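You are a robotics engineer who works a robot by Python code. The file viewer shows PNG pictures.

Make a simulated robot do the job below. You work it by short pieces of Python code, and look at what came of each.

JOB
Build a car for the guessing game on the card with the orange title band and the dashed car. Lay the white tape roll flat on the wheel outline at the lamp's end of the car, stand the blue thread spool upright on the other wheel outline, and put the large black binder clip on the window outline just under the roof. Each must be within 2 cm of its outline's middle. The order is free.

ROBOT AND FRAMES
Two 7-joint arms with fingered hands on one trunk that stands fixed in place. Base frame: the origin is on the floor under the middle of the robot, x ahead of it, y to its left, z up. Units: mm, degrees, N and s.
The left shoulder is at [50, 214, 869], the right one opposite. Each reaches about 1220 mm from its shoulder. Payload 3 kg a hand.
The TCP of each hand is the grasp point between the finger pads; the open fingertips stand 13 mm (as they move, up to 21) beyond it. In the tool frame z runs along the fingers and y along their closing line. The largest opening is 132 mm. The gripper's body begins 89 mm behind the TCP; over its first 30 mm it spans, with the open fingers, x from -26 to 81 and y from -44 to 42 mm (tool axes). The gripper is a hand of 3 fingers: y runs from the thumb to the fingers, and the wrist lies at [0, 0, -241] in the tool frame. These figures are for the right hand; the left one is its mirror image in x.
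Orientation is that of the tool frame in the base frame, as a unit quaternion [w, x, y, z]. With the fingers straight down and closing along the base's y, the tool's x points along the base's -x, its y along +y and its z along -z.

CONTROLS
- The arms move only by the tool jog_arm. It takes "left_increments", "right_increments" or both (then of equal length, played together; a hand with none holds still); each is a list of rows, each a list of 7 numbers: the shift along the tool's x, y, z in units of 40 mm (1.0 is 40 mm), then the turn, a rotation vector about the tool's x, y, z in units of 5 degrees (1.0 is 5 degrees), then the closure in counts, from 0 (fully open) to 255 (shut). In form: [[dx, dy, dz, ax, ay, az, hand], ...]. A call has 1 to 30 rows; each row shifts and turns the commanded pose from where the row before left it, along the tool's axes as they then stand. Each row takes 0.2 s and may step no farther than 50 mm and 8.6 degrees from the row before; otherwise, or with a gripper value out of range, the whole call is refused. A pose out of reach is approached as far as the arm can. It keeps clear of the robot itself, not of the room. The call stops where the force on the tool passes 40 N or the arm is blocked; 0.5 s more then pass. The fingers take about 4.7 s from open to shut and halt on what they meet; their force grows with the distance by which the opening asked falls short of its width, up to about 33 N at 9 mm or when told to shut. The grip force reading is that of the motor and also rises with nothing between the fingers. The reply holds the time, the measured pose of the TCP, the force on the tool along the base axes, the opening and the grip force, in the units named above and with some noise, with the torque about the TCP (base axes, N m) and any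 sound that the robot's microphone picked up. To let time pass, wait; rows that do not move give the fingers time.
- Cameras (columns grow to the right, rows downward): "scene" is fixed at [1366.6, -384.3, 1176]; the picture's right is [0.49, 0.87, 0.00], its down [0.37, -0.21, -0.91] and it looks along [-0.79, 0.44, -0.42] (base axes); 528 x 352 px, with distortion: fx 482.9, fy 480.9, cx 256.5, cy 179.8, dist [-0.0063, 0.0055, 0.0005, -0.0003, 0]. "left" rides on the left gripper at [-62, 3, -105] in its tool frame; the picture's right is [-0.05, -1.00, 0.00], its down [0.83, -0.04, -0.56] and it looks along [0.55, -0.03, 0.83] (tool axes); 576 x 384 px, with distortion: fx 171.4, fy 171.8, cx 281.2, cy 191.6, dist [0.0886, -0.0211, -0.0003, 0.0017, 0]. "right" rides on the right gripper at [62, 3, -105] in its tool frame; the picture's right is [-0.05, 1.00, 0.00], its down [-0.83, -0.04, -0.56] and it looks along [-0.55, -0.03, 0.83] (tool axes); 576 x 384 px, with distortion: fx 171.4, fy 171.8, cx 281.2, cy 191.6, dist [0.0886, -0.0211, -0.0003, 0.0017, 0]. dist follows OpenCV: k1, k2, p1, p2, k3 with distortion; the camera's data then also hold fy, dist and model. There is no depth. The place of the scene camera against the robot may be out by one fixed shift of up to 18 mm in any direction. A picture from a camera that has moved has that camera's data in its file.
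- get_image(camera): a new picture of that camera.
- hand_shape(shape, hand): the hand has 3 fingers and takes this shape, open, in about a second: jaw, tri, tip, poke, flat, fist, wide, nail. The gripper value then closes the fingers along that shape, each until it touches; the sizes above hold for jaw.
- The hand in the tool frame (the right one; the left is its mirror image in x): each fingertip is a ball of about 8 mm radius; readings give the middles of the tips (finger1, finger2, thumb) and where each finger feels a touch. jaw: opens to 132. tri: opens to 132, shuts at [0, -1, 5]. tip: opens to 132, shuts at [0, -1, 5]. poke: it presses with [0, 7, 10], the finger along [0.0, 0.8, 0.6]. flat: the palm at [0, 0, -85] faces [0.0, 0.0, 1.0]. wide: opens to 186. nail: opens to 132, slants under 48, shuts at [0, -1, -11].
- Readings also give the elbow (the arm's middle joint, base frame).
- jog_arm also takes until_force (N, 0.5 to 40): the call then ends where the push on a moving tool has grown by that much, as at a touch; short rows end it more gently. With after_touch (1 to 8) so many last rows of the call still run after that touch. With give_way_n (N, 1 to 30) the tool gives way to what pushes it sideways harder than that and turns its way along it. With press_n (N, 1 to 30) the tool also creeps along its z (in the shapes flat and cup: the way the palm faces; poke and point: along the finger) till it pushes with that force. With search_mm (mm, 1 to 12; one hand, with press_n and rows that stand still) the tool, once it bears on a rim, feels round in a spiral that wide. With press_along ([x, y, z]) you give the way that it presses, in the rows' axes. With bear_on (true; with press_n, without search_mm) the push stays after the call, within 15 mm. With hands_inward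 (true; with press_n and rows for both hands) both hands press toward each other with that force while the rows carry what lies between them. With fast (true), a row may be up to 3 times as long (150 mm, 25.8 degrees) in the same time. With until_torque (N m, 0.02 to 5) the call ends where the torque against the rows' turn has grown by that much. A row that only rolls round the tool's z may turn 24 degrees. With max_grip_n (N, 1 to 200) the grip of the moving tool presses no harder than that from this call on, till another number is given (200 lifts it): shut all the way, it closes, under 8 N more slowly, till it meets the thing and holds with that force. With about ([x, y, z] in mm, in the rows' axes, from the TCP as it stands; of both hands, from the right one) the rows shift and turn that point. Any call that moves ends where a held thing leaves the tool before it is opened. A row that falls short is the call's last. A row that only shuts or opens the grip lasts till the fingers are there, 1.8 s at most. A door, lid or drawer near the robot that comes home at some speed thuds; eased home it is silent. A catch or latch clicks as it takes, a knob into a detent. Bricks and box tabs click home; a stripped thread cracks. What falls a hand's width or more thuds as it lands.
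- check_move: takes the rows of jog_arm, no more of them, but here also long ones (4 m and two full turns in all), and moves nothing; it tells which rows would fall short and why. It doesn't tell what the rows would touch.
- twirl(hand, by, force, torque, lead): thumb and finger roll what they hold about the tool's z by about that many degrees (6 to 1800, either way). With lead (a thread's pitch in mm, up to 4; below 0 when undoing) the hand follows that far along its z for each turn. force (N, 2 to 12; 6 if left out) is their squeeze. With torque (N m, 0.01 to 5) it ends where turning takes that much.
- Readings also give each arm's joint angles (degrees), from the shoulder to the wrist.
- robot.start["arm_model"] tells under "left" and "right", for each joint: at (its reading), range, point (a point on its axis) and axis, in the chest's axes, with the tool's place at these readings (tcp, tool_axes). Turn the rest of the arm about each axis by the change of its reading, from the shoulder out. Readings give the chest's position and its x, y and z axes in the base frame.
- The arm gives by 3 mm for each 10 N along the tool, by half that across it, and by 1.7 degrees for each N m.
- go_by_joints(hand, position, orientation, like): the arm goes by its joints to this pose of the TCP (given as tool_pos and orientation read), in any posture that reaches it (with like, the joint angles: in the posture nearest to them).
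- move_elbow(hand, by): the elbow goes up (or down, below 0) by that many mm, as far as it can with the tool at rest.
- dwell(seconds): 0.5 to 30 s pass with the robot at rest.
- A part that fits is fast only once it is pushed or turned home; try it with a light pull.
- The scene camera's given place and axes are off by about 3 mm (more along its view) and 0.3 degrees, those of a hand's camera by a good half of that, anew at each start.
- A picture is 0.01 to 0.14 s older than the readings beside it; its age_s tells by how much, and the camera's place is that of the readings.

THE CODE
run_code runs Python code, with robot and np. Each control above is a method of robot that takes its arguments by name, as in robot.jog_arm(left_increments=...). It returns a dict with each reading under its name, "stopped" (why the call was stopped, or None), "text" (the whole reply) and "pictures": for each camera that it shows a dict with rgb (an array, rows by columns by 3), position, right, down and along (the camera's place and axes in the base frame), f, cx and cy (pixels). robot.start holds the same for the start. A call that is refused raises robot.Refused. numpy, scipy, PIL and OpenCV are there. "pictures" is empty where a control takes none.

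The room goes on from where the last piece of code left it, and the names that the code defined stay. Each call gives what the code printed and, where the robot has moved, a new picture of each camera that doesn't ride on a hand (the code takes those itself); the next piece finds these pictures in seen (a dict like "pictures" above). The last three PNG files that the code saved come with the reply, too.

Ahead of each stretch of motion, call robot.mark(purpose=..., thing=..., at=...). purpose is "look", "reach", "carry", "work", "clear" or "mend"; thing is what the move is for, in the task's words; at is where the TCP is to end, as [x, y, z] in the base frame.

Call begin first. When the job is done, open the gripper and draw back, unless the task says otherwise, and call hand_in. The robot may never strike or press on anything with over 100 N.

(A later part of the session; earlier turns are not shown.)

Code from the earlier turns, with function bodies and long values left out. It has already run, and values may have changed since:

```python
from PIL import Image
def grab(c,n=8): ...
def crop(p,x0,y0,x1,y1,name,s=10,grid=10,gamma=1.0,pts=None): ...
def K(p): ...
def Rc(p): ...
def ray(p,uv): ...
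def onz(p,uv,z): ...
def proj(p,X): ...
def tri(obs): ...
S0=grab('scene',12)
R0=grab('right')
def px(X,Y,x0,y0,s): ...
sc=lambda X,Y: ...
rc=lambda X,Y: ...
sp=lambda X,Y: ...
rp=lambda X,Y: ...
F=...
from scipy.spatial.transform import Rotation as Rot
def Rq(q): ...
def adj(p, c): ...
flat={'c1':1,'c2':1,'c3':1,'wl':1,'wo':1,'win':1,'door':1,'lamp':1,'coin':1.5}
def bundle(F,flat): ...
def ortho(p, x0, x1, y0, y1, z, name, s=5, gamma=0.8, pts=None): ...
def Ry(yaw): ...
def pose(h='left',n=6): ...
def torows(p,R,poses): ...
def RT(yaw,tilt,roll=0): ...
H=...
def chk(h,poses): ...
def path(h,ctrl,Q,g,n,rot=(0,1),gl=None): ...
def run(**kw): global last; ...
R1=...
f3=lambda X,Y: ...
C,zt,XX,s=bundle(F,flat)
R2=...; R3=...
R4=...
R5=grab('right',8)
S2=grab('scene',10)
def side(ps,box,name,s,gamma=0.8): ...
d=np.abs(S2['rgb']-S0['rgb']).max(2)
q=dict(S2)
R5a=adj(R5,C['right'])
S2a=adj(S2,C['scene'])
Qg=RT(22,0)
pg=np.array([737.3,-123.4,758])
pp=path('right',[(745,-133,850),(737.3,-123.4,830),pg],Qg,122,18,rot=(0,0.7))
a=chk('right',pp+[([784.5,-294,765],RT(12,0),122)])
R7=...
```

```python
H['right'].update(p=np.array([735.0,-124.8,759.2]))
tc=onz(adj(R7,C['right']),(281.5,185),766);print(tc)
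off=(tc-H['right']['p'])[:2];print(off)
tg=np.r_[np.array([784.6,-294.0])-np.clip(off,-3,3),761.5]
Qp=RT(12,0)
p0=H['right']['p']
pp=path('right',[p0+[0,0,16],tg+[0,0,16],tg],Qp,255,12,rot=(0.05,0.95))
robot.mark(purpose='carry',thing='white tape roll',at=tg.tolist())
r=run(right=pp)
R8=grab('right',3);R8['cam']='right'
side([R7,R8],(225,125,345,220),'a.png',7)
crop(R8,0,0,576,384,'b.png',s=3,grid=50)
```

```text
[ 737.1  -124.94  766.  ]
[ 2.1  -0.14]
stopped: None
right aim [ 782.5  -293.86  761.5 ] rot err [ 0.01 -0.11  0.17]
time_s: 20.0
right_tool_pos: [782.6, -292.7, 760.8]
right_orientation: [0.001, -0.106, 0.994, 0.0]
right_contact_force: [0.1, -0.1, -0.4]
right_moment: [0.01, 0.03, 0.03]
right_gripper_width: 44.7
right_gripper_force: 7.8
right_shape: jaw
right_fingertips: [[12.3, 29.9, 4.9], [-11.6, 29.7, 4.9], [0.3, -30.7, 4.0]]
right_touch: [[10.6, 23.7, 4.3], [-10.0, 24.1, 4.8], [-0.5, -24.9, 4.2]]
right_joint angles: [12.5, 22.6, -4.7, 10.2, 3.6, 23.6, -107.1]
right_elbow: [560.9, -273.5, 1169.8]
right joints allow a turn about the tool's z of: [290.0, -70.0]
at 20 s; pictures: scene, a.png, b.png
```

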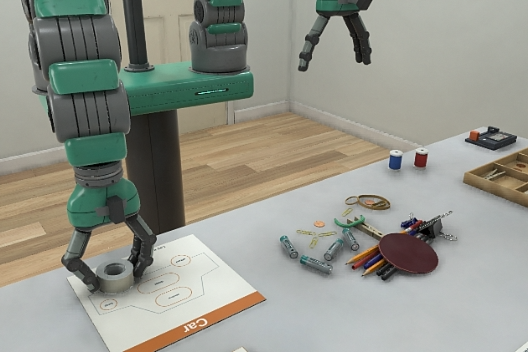

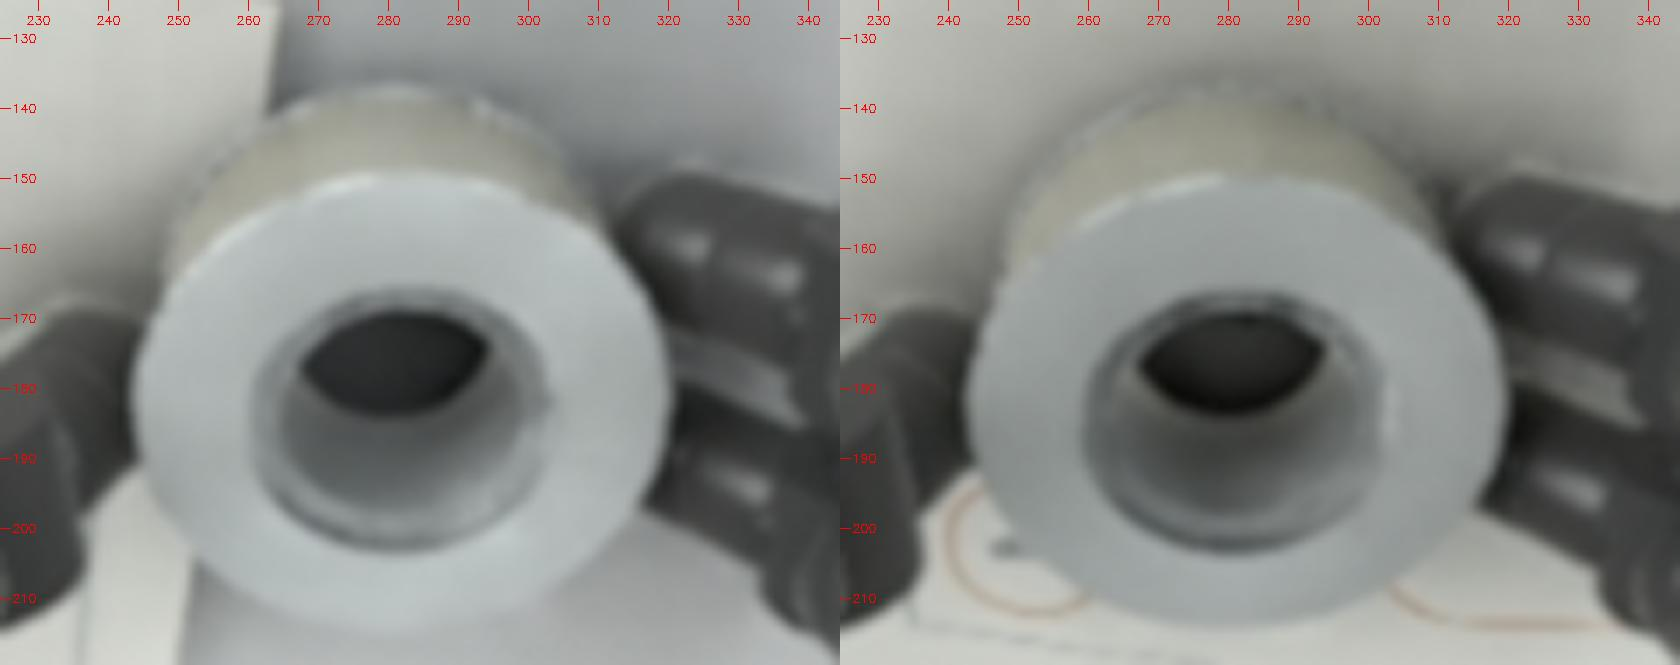

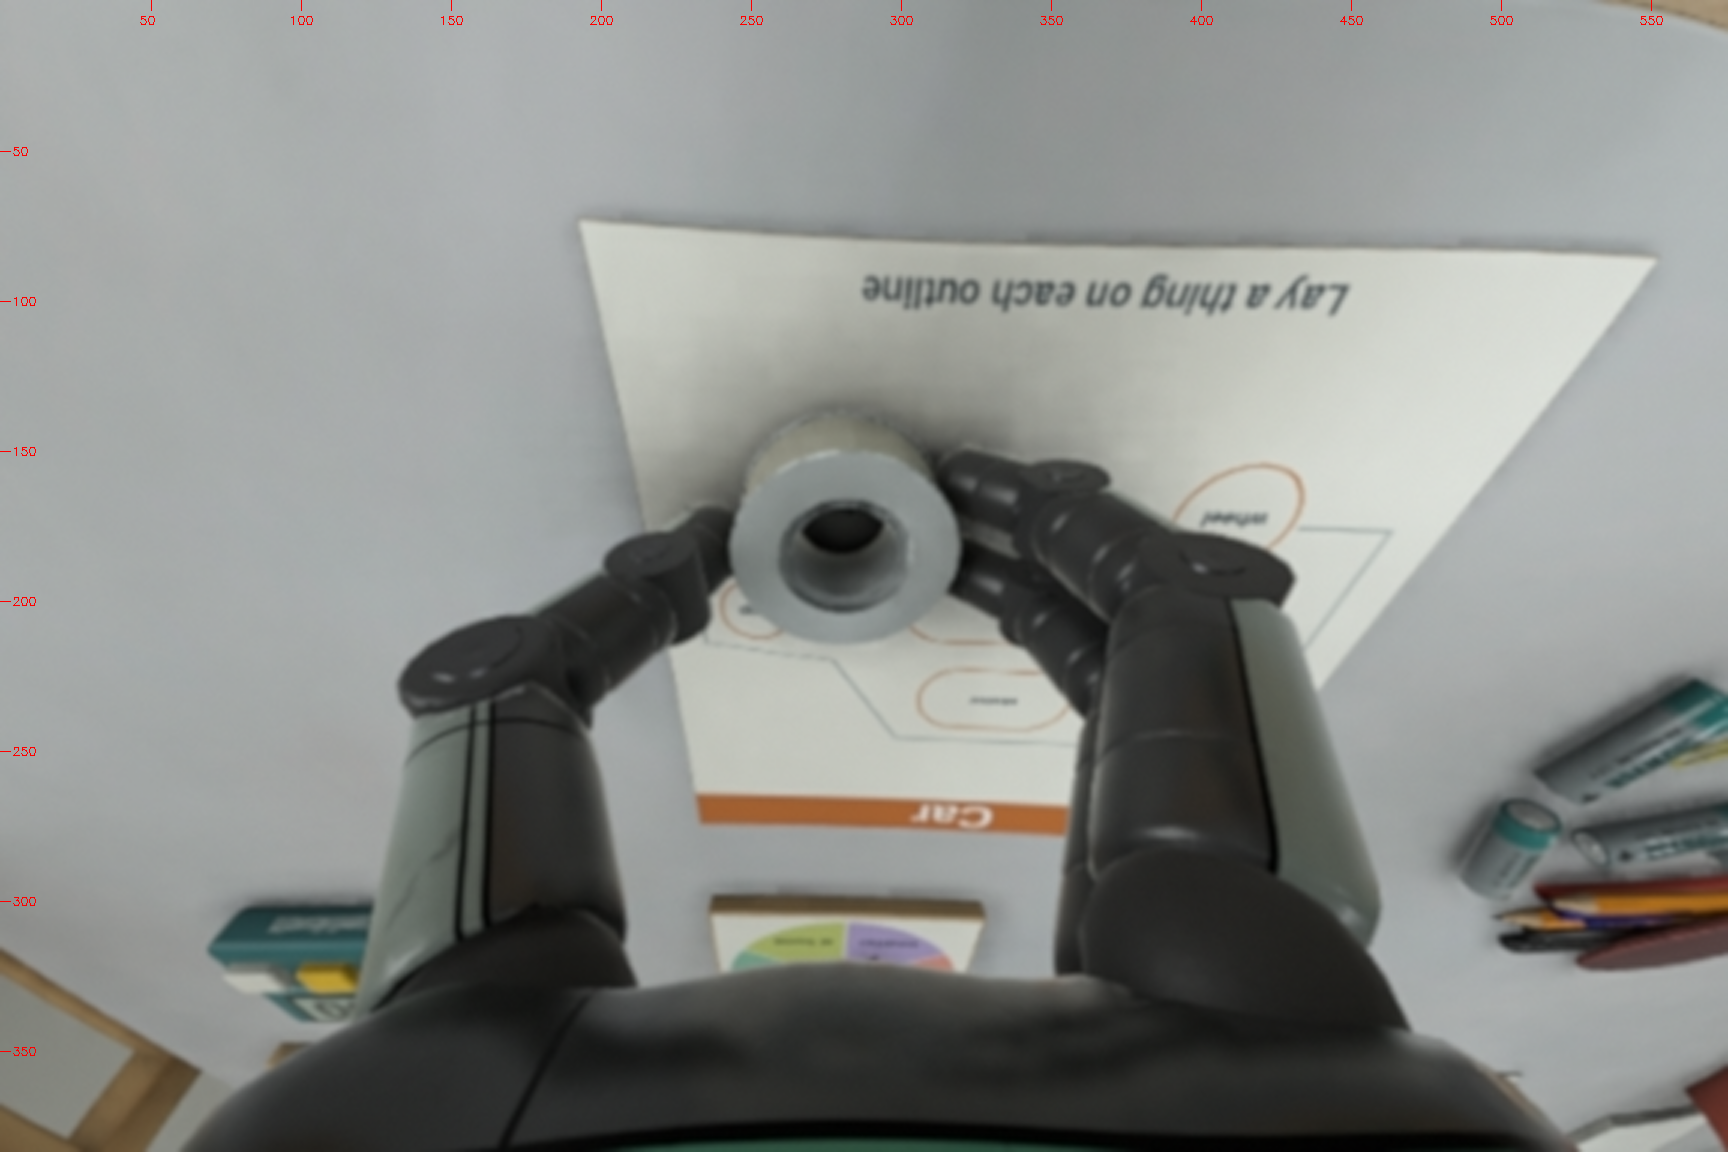

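```python
p0=H['right']['p'];p1=p0+[0,-0.6,-1.6]
robot.mark(purpose='carry',thing='white tape roll',at=p1.tolist())
run(right=[(p1,Qp,255)])
robot.mark(purpose='clear',thing='white tape roll',at=p1.tolist())
run(right=[(p1,Qp,125)])
R9=grab('right',4);R9['cam']='right'
S3=grab('scene',12);S3['cam']='scene'
crop(R2,205,185,295,280,'a.png',s=11,gamma=0.5)
crop(S3,395,205,460,250,'b.png',s=22,gamma=0.6,grid=5)
side([R8,R9],(225,125,345,220),'c.png',7)
```

```text
stopped: None
right aim [ 782.5  -294.46  759.9 ] rot err [ 0.01 -0.11  0.17]
time_s: 20.5
right_tool_pos: [782.1, -294.0, 759.6]
right_orientation: [0.001, -0.106, 0.994, 0.0]
right_contact_force: [-0.1, 0.8, -1.2]
right_moment: [0.06, 0.01, 0.01]
right_gripper_width: 44.4
right_gripper_force: 8.4
right_shape: jaw
right_fingertips: [[12.3, 29.9, 4.9], [-11.6, 29.7, 4.9], [0.3, -30.7, 4.0]]
right_touch: [[10.1, 24.5, 5.2], [-10.7, 23.8, 4.1], [0.4, -25.0, 3.6]]
right_joint angles: [12.5, 22.6, -4.7, 10.3, 3.7, 23.6, -107.2]
right_elbow: [560.9, -273.5, 1169.8]
right joints allow a turn about the tool's z of: [290.0, -70.0]
stopped: None
right aim [ 782.5  -294.46  759.9 ] rot err [ 0.01 -0.11  0.17]
time_s: 21.9
right_tool_pos: [782.0, -294.0, 759.5]
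right_orientation: [0.001, -0.106, 0.994, 0.0]
right_contact_force: [0.6, -0.3, -0.3]
right_mean force: [0.09, 0.03, 0.22]
right_moment: [-0.02, 0.01, -0.03]
right_gripper_width: 66.5
right_gripper_force: 0.1
right_shape: jaw
right_fingertips: [[11.7, 41.0, 5.1], [-11.6, 41.7, 4.6], [0.4, -42.5, 4.2]]
right_joint angles: [12.5, 22.6, -4.7, 10.3, 3.6, 23.6, -107.2]
right_elbow: [560.9, -273.5, 1169.8]
right joints allow a turn about the tool's z of: [290.0, -70.0]
at 22 s; pictures: scene, a.png, b.png, c.png
```

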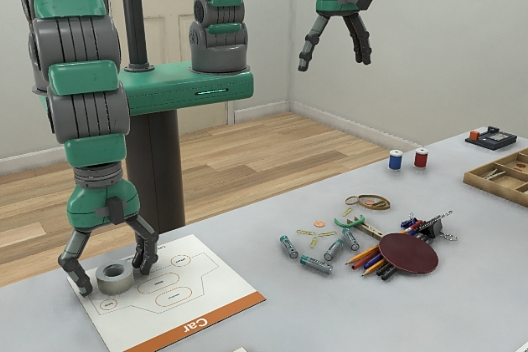

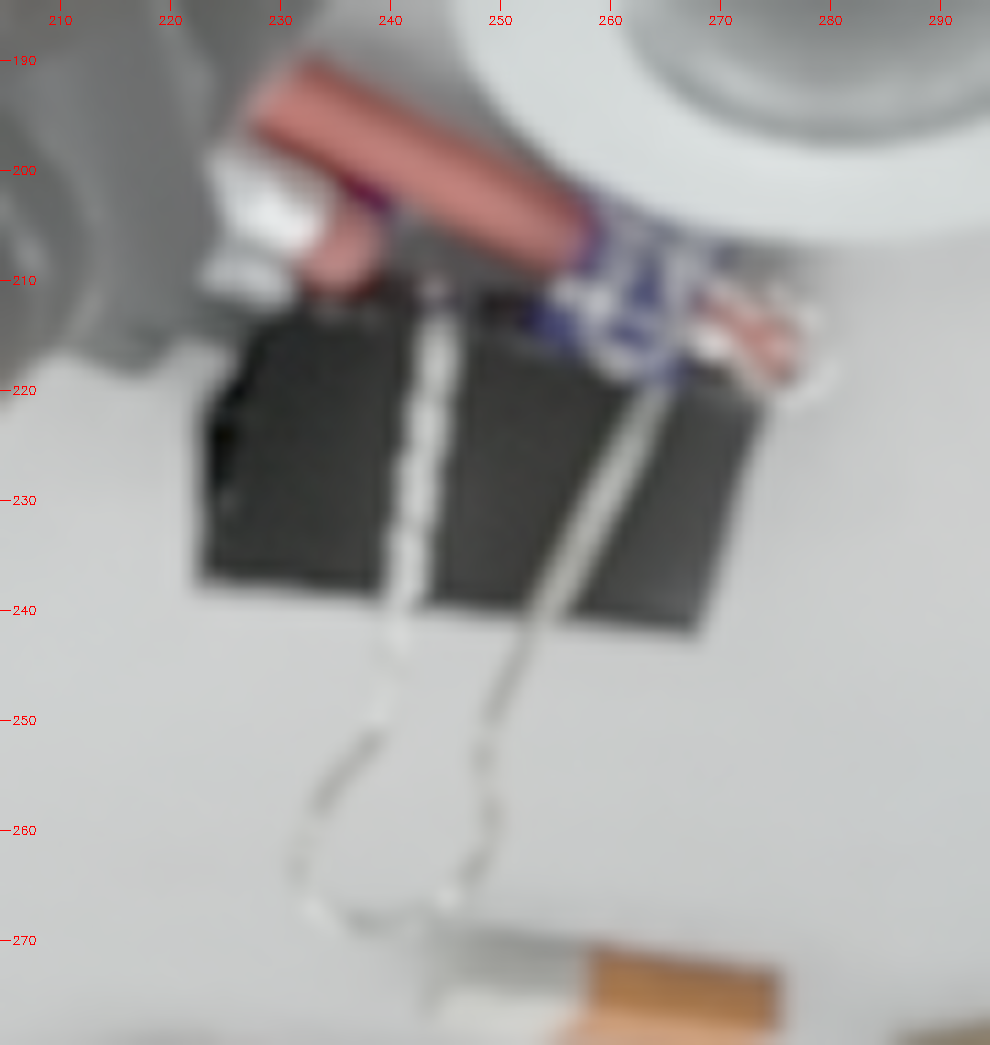

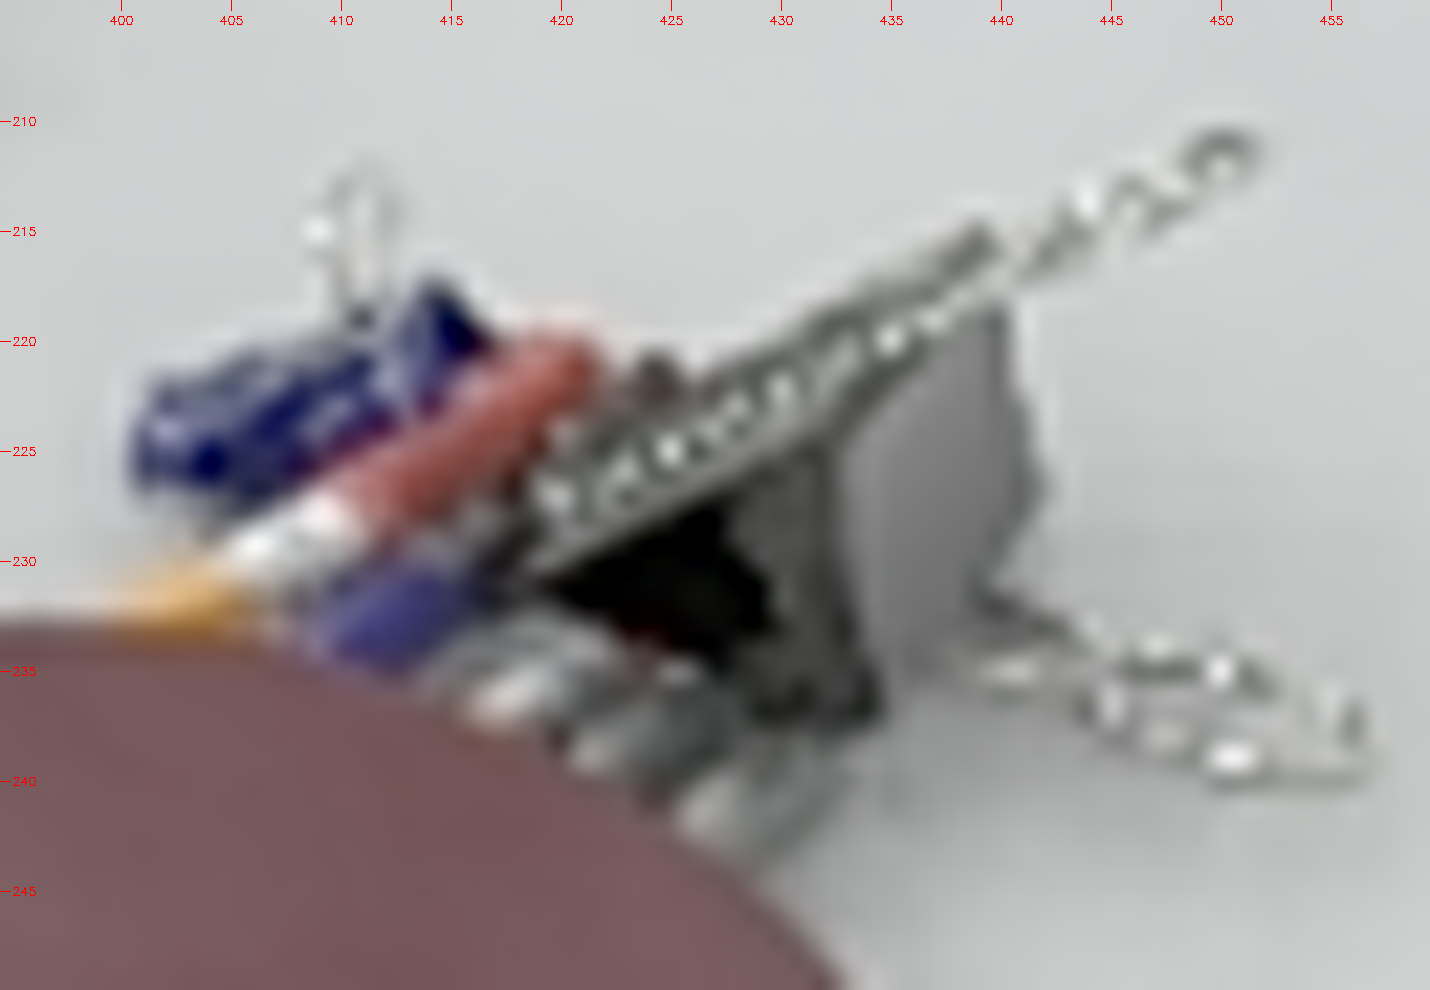

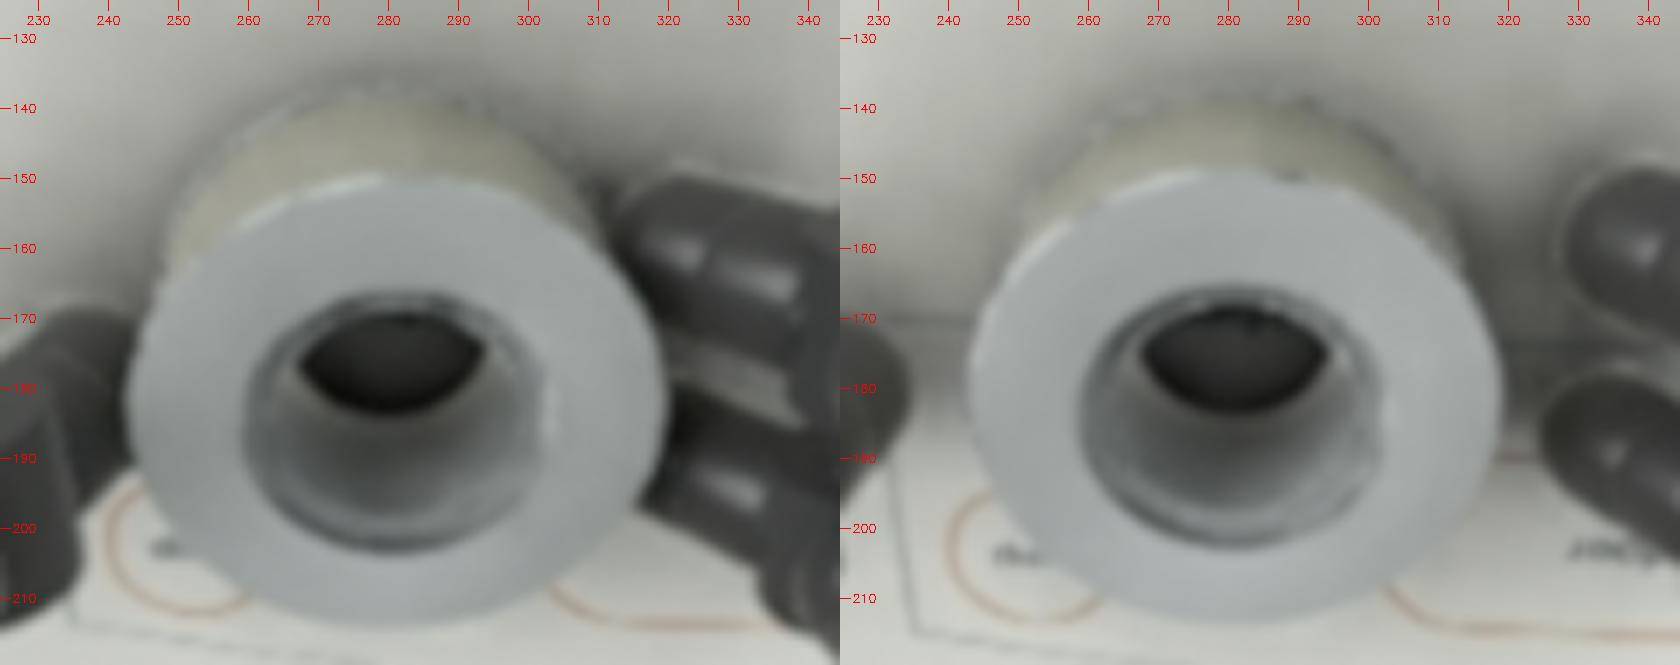

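```python
s3=lambda X,Y:px(X,Y,395,205,22);r1=lambda X,Y:px(X,Y,230,145,13);r2=lambda X,Y:px(X,Y,205,185,11)
F['A']=[(S0,s3(826,440)),(R1,r1(305,730)),(R2,r2(197,586))]   # top back corner, right end
F['B']=[(S0,s3(992,222)),(R1,r1(768,755)),(R2,r2(700,640)),(R0,rp(476,755))]   # top back corner, left end
F['Hu']=[(S0,s3(1250,138)),(R1,r1(515,1033)),(R2,r2(368,927))]
F['M1']=[(S0,s3(490,580)),(R1,r1(340,432))]
F['M2']=[(S0,s3(655,370)),(R1,r1(803,485))]
F['eras']=[(S0,s3(385,495)),(R1,r1(372,400)),(R2,r2(362,268))]
F['blue'].append((R3,f3(1611,765)));F['red'].append((R3,f3(1481,823)));F['coin'].append((R3,f3(1133,461)));F['pclip'].append((R3,f3(1018,245)))
F['c1'].append((R8,f3(579,219)));F['c2'].append((R8,f3(1660,258)));F['win'].append((R8,f3(993,701)));F['wo'].append((R8,f3(1233,518)))
for k,uv in [('c2',(1130,160)),('c3',(829,573)),('wl',(546,72)),('wo',(878,273)),('win',(690,389)),('door',(706,290)),('lamp',(449,170))]: F[k].append((R5,f3(*uv)))
C,zt,XX,s=bundle(F,flat)
print(C,zt,s.cost)
for k,v in XX.items(): print(k,v)
Sa=adj(S3,C['scene'])
print('lower handle tip',onz(Sa,s3(1360,755),zt+1),'lower back right',onz(Sa,s3(880,722),zt+2),'lower back left',onz(Sa,s3(1045,490),zt+2))
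print('pen ends',onz(Sa,s3(830,770),zt+4),onz(Sa,s3(720,720),zt+4),onz(Sa,s3(580,345),zt+4))
print(np.linalg.norm(XX['A']-XX['B']),np.degrees(np.arctan2(*(XX['B']-XX['A'])[[1,0]])))
print('tape',onz(adj(R9,C['right']),(280.8,184.3),zt+26))
```

```text
{'scene': array([ 1.1 ,  8.24, -4.16,  0.01,  0.38,  0.14]), 'left': array([-0.61,  1.54,  2.26,  0.16, -0.01,  0.15]), 'right': array([ 1.07,  1.6 , -3.26, -0.01,  0.05, -0.02])} 740.892538541268 25.190928618523635
c1 [ 731.2  -353.14  741.97]
c2 [ 706.43 -143.92  741.92]
c3 [ 913.9  -120.16  741.91]
wl [ 783.22 -292.78  741.88]
wo [ 771.03 -190.37  741.82]
win [ 848.43 -229.49  741.87]
door [ 809.23 -237.8   741.89]
lamp [ 822.01 -312.4   741.93]
blue [669.08 343.44 784.92]
red [687.35 401.29 783.96]
coin [760.77 193.74 742.38]
tape [825.11 161.8  764.73]
pt1 [913.11  15.12 752.83]
pt2 [940.29  24.8  745.89]
pclip [771.3  131.86 741.65]
A [912.93 193.65 770.86]
B [888.87 238.08 764.76]
Hu [918.41 227.47 789.86]
M1 [893.48 182.16 750.57]
M2 [870.17 225.2  745.38]
eras [884.96 179.58 755.11]
lower handle tip [933.75 233.23 741.89] lower back right [913.94 203.73 742.89] lower back left [895.58 241.78 742.89]
pen ends [919.13 192.44 744.89] [910.06 190.61 744.89] [863.63 224.08 744.89]
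50.89646818000681 118.43767897790404
tape [ 782.86 -292.65  766.89]
at 22 s; pictures: none, as the robot has not moved
```

```python
Qs=RT(35,0)
pl=path('left',[(650,315,930),(670.5,343.5,875),(670.5,343.5,818)],Qs,160,14)
pr=path('right',[(782,-295,860),(720,-350,930),(590,-400,960)],RT(0,0),0,14,rot=(0.2,1),gl=[125]*3+[0]*11)
a=robot.check_move(left_increments=torows(H['left']['p'],H['left']['R'],pl),right_increments=torows(H['right']['p'],H['right']['R'],pr))['text'];print(a)
if 'short' not in a:
    robot.mark(purpose='reach',thing='blue thread spool',at=[670.5,343.5,818])
    run(left=pl,right=pr)
    L1=grab('left',6);L1['cam']='left'
    crop(L1,0,0,576,384,'a.png',s=3,grid=50)
    ortho(adj(L1,C['left']),620,730,290,440,784,'b.png',s=8,pts=[(670.5,343.5,14)])
    def lean(Q,az,t): return Rot.from_rotvec(np.radians(t)*np.array([np.sin(np.radians(az)),-np.cos(np.radians(az)),0])).as_matrix()@Q
    for t in (0,1,2,3,4):
        print(t,chk('left',[([765,-170,790],lean(RT(20,0),-29,t),160),([771.5,-190.5,769],lean(RT(20,0),-29,t),160)])[:140])
```

```text
every row is in reach
left fingertips at the last pose, as now bent (base frame): [[638.0, 411.0, 813.0], [618.0, 397.0, 813.0], [714.0, 282.0, 814.0]]
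right fingertips at the last pose, as now bent (base frame): [[579.0, -359.0, 954.0], [603.0, -359.0, 954.0], [591.0, -442.0, 955.0]]
stopped: None
left aim [670.5 343.5 818. ] rot err [ 0.07  0.14 -0.31]
right aim [ 590. -400.  960.] rot err [-0.11  0.    0.23]
time_s: 25.1
left_tool_pos: [669.5, 344.2, 818.1]
left_orientation: [-0.001, -0.298, 0.954, 0.001]
left_contact_force: [0.4, -0.2, 0.1]
left_moment: [0.0, 0.0, 0.0]
left_gripper_width: 50.0
left_gripper_force: 0.0
left_shape: jaw
left_fingertips: [[-11.5, 33.6, 4.5], [11.7, 32.4, 4.8], [0.8, -34.2, 2.9]]
left_joint angles: [12.3, 15.6, -0.5, 18.9, 0.7, 19.2, 112.7]
left_elbow: [482.9, 303.3, 1267.6]
right_tool_pos: [591.7, -399.7, 958.5]
right_orientation: [0.0, -0.002, 1.0, -0.001]
right_contact_force: [-0.3, -0.3, 0.7]
right_moment: [0.01, -0.02, -0.01]
right_gripper_width: 131.9
right_gripper_force: 0.1
right_shape: jaw
right_fingertips: [[12.6, 74.0, 5.6], [-11.6, 74.6, 5.2], [-0.3, -76.0, 4.4]]
right_joint angles: [18.9, 9.9, 0.0, 20.2, -0.2, 23.2, -109.1]
right_elbow: [384.1, -327.7, 1374.1]
left joints allow a turn about the tool's z of: [290.0, -60.0]
right joints allow a turn about the tool's z of: [290.0, -70.0]
0 left hand would fall short: row 2 (row 2: the arm can't take that pose from this posture; short by 31.0 mm and 0.0 degrees; no clear posture
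1 left hand would fall short: row 2 (row 2: the arm can't take that pose from this posture; short by 21.0 mm and 0.0 degrees; no clear posture
2 left hand would fall short: row 2 (row 2: the arm can't take that pose from this posture; short by 11.0 mm and 0.0 degrees; no clear posture
3 every row is in reach
4 every row is in reach
at 25 s; pictures: scene, a.png, b.png
```

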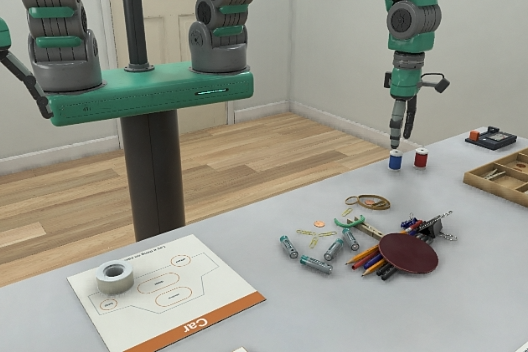

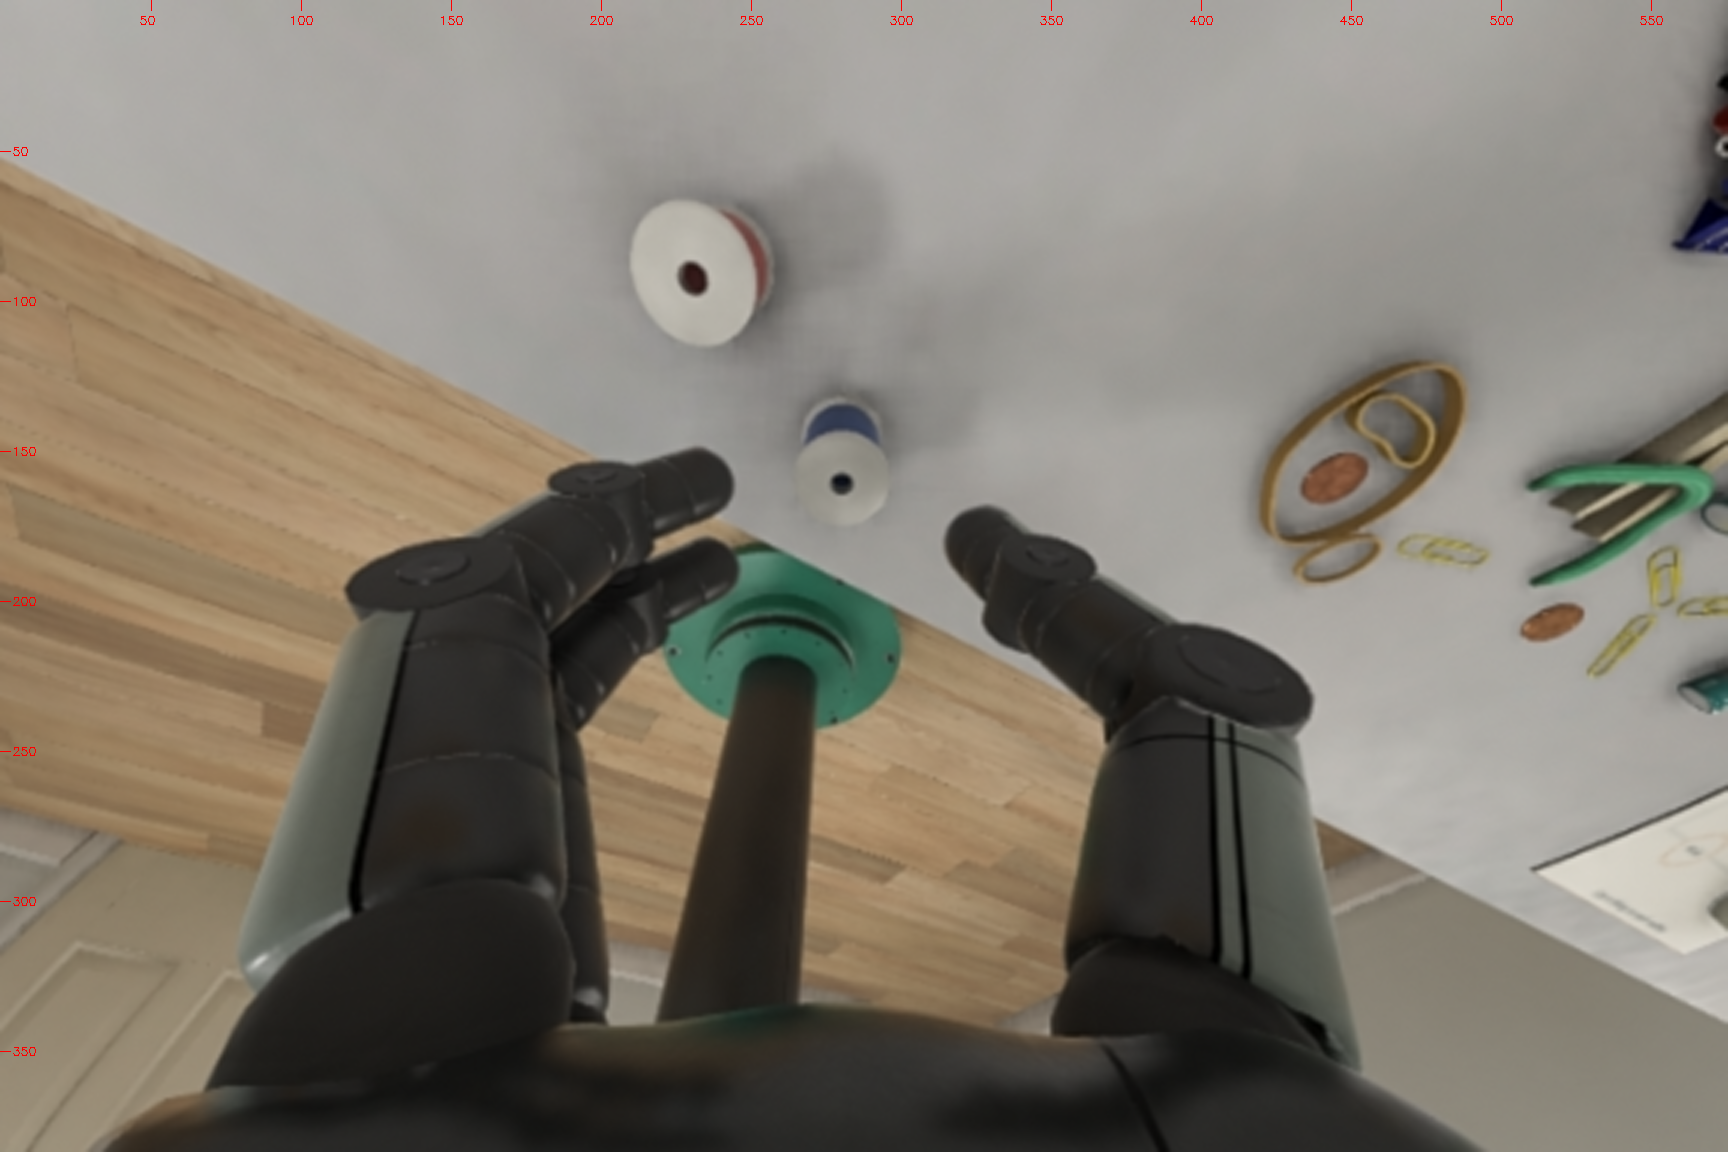

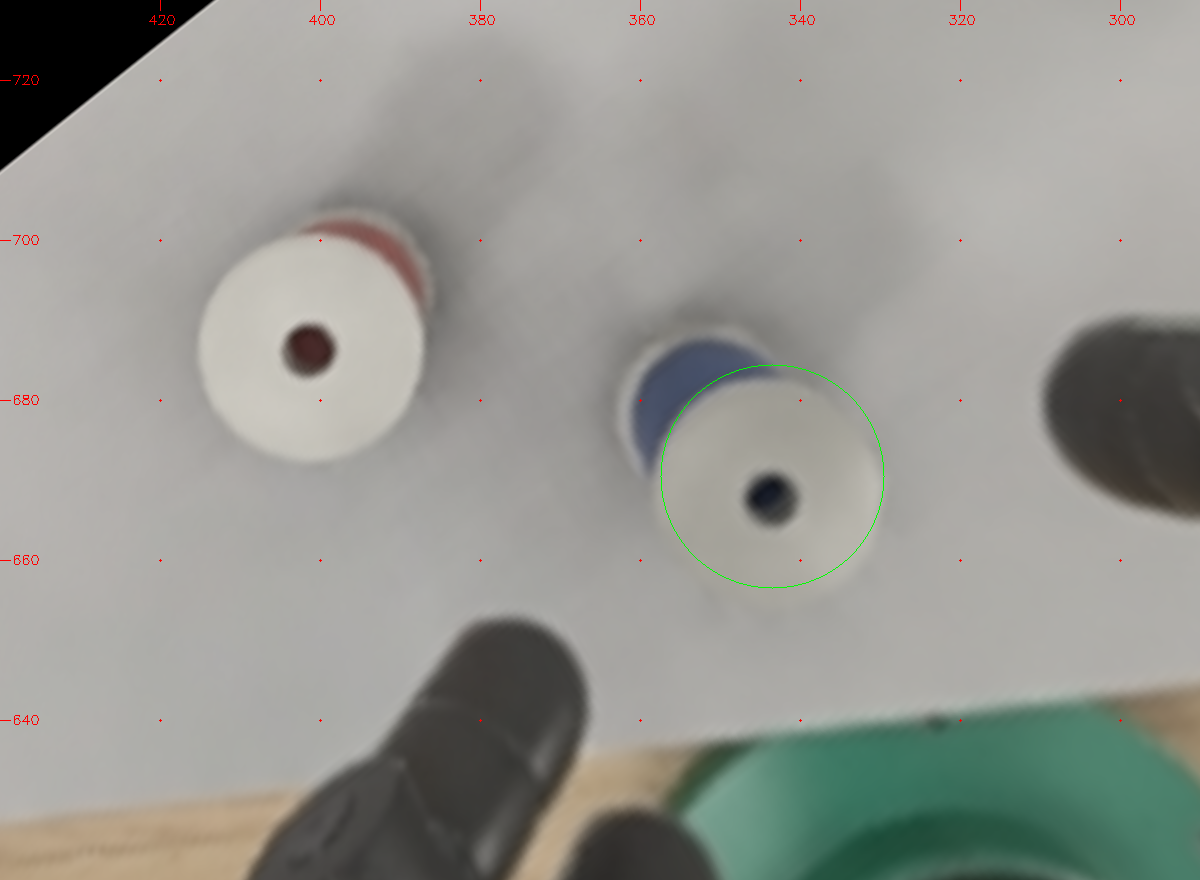

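```python
F['blue'].append((L1,f3(842,483)));F['red'].append((L1,f3(692,278)));F['coin'].append((L1,f3(1334,478)));F['pclip'].append((L1,f3(1443,551)));F['c2'].append((L1,f3(1533,869)))
C,zt,XX,s=bundle(F,flat)
print(C,zt,s.cost)
for k in ['blue','red','wo','wl','win','A','B']: print(k,XX[k])
T=np.array(last['left_tool_pos'])+np.array([[-12,33,5],[12,33,5],[0,-34,4]])@Rq(last['left_orientation']).T
print(proj(L1,T),proj(adj(L1,C['left']),T))
print(onz(L1,f3(842,483),784),onz(adj(L1,C['left']),f3(842,483),784))
crop(L1,205,125,355,210,'a.png',s=10,gamma=0.6,pts=proj(L1,T))
```

```text
{'scene': array([ 1.5 ,  7.92, -3.8 ,  0.03,  0.41,  0.14]), 'left': array([0.75, 1.47, 2.15, 0.19, 0.08, 0.23]), 'right': array([ 1.39,  1.53, -3.29, -0.  ,  0.06,  0.  ])} 740.949315236664 28.02367584991355
blue [668.96 343.08 784.95]
red [687.13 400.86 784.03]
wo [ 770.84 -190.2   741.88]
wl [ 783.03 -292.6   741.94]
win [ 848.22 -229.27  741.93]
A [912.63 193.75 770.89]
B [888.55 238.14 764.78]
[[233.21 160.37]
 [236.53 189.45]
 [325.79 180.45]] [[231.55 156.81]
 [235.06 186.71]
 [325.85 177.82]]
[670.33 344.83 784.  ] [668.58 342.92 784.  ]
at 25 s; pictures: a.png
```

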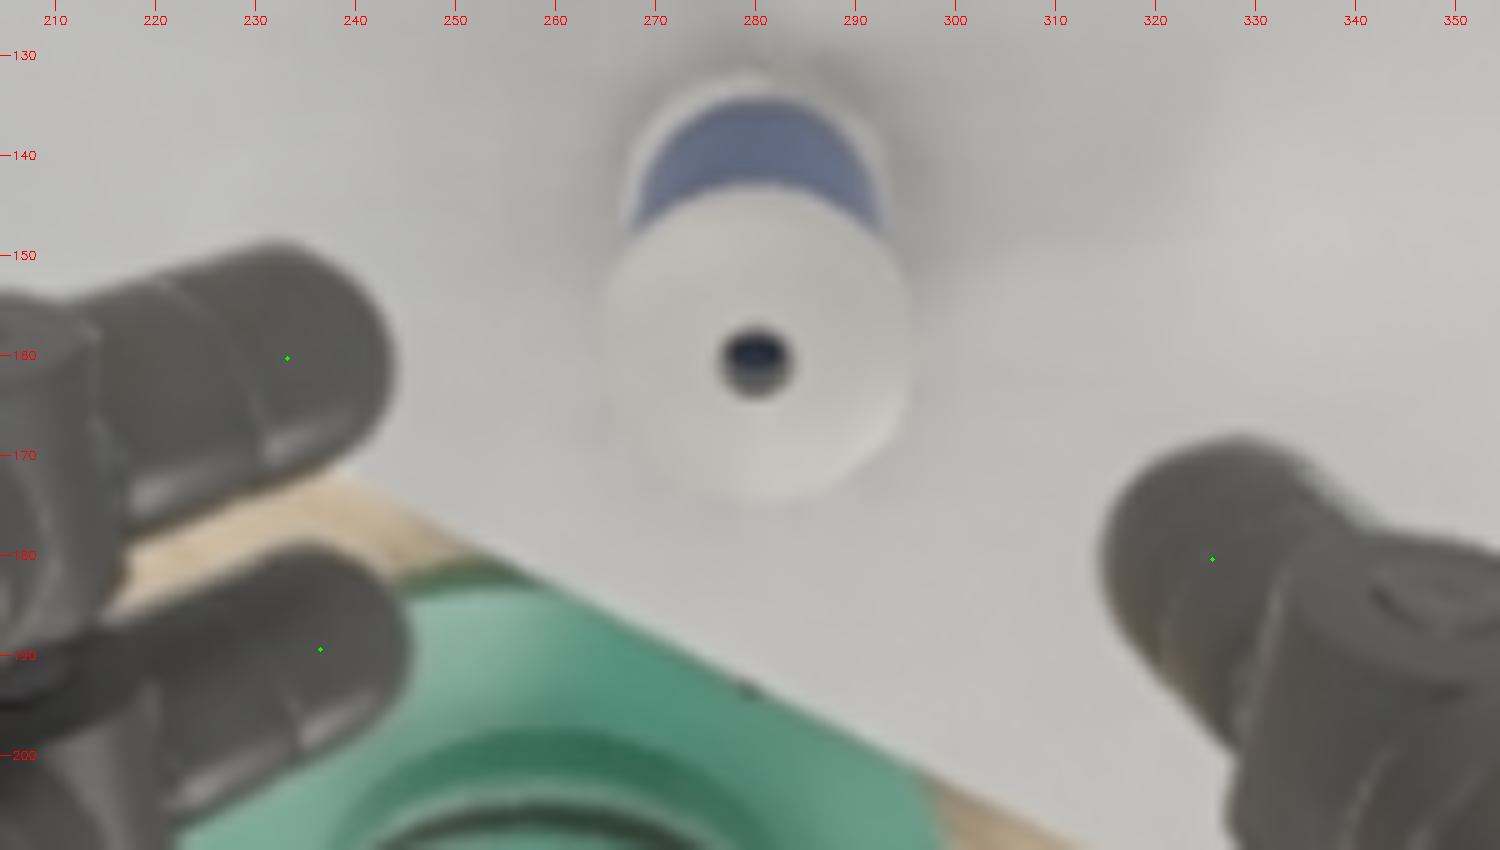

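```python
pg=np.array([671.7,343.2,769])
robot.mark(purpose='reach',thing='blue thread spool',at=pg.tolist())
r=run(left=path('left',[pg],Qs,166,6))
L2=grab('left',2);L2['cam']='left'
if r['stopped'] is None and np.linalg.norm(r['left_contact_force'])<3:
    run(left=[(pg,Qs,255)],max_grip_n=8)
L3=grab('left',3);L3['cam']='left'
side([L2,L3],(220,125,340,230),'a.png',7)
```

```text
stopped: None
left aim [671.7 343.2 769. ] rot err [ 0.07  0.14 -0.31]
time_s: 26.7
left_tool_pos: [671.0, 342.7, 768.6]
left_orientation: [-0.001, -0.298, 0.954, 0.001]
left_contact_force: [-0.4, -0.1, 0.3]
left_moment: [-0.01, 0.0, -0.03]
left_gripper_width: 47.0
left_gripper_force: 0.1
left_shape: jaw
left_fingertips: [[-12.0, 31.0, 5.5], [11.4, 30.9, 5.3], [-0.1, -32.4, 3.9]]
left_joint angles: [12.3, 17.0, -0.6, 19.4, 1.0, 17.2, 112.7]
left_elbow: [502.0, 305.5, 1233.9]
left joints allow a turn about the tool's z of: [290.0, -60.0]
stopped: None
left aim [671.7 343.2 769. ] rot err [ 0.07  0.14 -0.31]
time_s: 29.1
left_tool_pos: [671.2, 342.8, 768.6]
left_orientation: [-0.001, -0.298, 0.954, 0.001]
left_contact_force: [-0.2, -0.1, 1.1]
left_mean force: [0.11, 0.01, 0.09]
left_moment: [0.0, 0.04, -0.04]
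left_gripper_width: 9.4
left_gripper_force: 5.8
left_shape: jaw
left_fingertips: [[-12.2, 12.3, 5.3], [12.1, 12.9, 5.6], [0.5, -11.6, 3.8]]
left_touch: [[-5.8, 8.3, 4.8], [6.9, 8.7, 4.0], [-0.1, -4.7, 3.8]]
left_joint angles: [12.4, 17.0, -0.7, 19.4, 1.0, 17.2, 112.7]
left_elbow: [502.0, 305.5, 1233.9]
left joints allow a turn about the tool's z of: [290.0, -60.0]
at 29 s; pictures: scene, a.png
```

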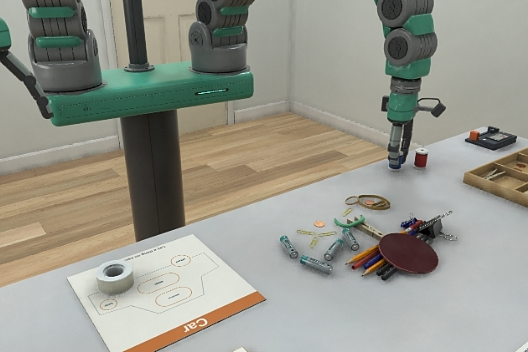

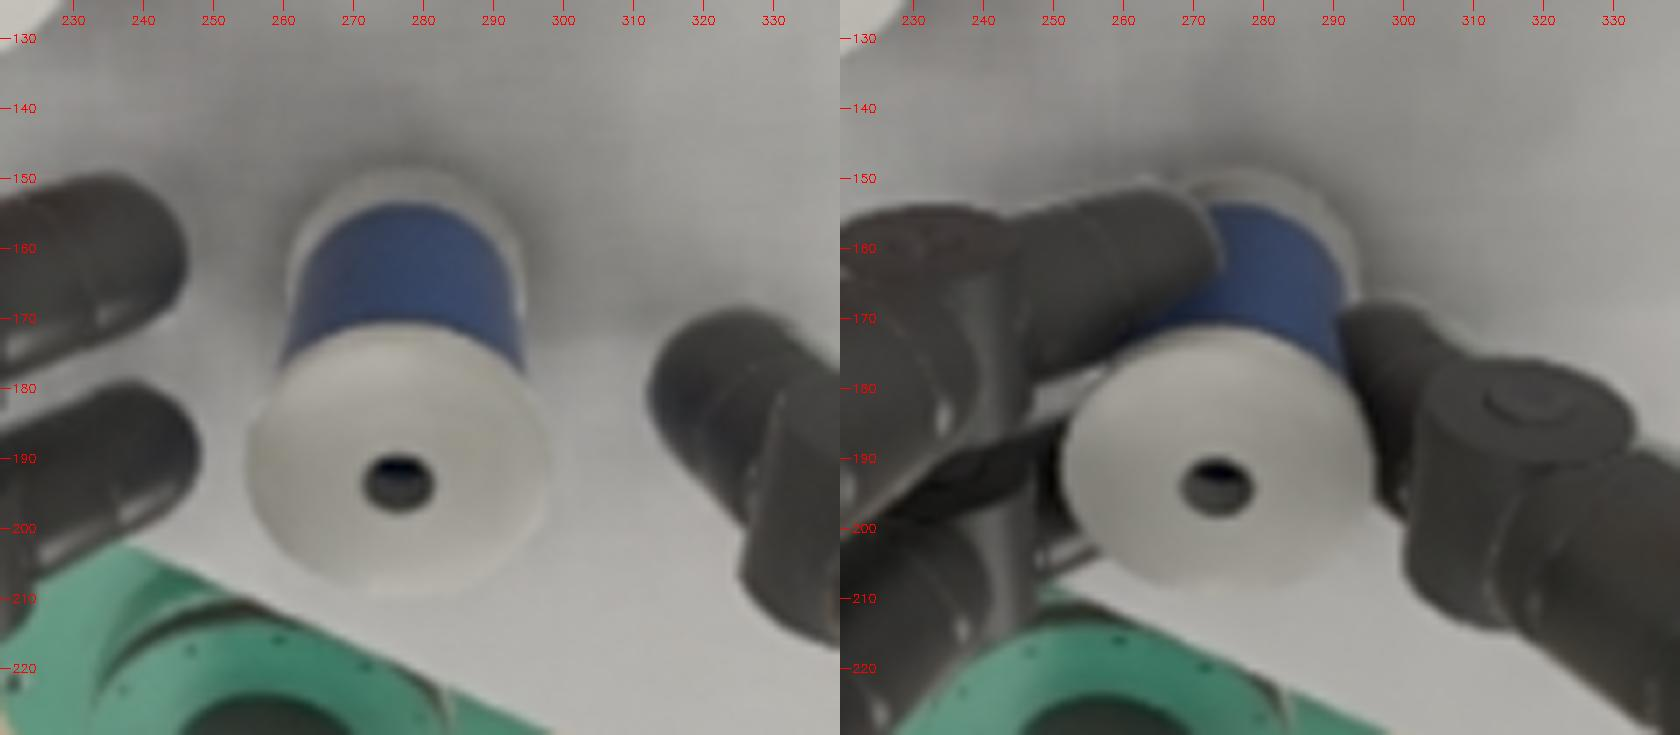

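```python
L4=grab('left',3);L4['cam']='left'
sc_=onz(L4,(273.5,194),784);print(sc_,Qs.T@(sc_-np.array(last['left_tool_pos'])))
Qe=lean(RT(20,0),-29,4)
tg=np.array([771.3,-190.8,0])-Qe@np.array([0,4.3,27.7]);tg[2]=773
p0=H['left']['p']
pp=path('left',[p0+[0,0,30],p0+[3,-15,30],tg+[-3,15,26],tg+[0,0,26],tg],Qe,255,25,rot=(0.05,0.85))
print(np.array([q[0] for q in pp]).round())
a=chk('left',pp+[(tg-[0,0,4],Qe,255)]);print(a)
moved=np.abs(L4['rgb'][165:215,248:300]-L3['rgb'][165:215,248:300]).mean();print(moved)
if 'short' not in a and moved<8:
    robot.mark(purpose='carry',thing='blue thread spool',at=tg.tolist())
    r=run(left=pp)
    L5=grab('left',4);L5['cam']='left'
    side([L4,L5],(220,125,340,230),'a.png',7)
    ortho(L5,700,880,-340,-110,zt+1,'b.png',s=5,pts=[(*XX[k][:2],rr) for k,rr in [('wl',15.5),('wo',15.5),('win',15),('lamp',11),('door',15)]])
    S4=grab('scene',4);crop(S4,140,215,230,290,'c.png',s=12)
else: side([L3,L4],(220,125,340,230),'a.png',7)
```

```text
[668.75 345.15 784.  ] [  0.66   3.33 -15.4 ]
[[ 672.  343.  771.]
 [ 672.  341.  778.]
 [ 674.  333.  784.]
 [ 676.  318.  788.]
 [ 680.  300.  790.]
 [ 684.  278.  792.]
 [ 689.  252.  794.]
 [ 694.  224.  795.]
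 [ 699.  194.  796.]
 [ 705.  161.  797.]
 [ 712.  128.  797.]
 [ 718.   93.  797.]
 [ 724.   58.  797.]
 [ 731.   24.  797.]
 [ 737.  -10.  797.]
 [ 743.  -43.  796.]
 [ 749.  -73.  796.]
 [ 754. -101.  795.]
 [ 759. -127.  793.]
 [ 763. -149.  792.]
 [ 766. -167.  789.]
 [ 769. -182.  786.]
 [ 771. -191.  781.]
 [ 771. -194.  775.]
 [ 771. -194.  773.]]
every row is in reach
2.4233333333333333
stopped: None
left aim [ 771.07 -193.9   773.  ] rot err [-0.27  0.2  -0.07]
time_s: 34.7
left_tool_pos: [769.8, -193.4, 772.4]
left_orientation: [0.025, -0.173, 0.984, -0.024]
left_contact_force: [0.0, -0.2, -0.4]
left_moment: [0.03, -0.01, 0.02]
left_gripper_width: 7.5
left_gripper_force: 7.6
left_shape: jaw
left_fingertips: [[-11.9, 11.5, 6.0], [11.9, 11.7, 4.8], [0.5, -11.6, 3.8]]
left_touch: [[-5.4, 8.3, 5.4], [6.7, 9.6, 5.2], [0.2, -4.9, 4.1]]
left_joint angles: [-25.6, 30.7, -2.6, -3.7, 0.0, 33.0, 140.8]
left_elbow: [537.0, -54.9, 1069.2]
left joints allow a turn about the tool's z of: [310.0, -30.0]
at 35 s; pictures: scene, a.png, b.png, c.png
```

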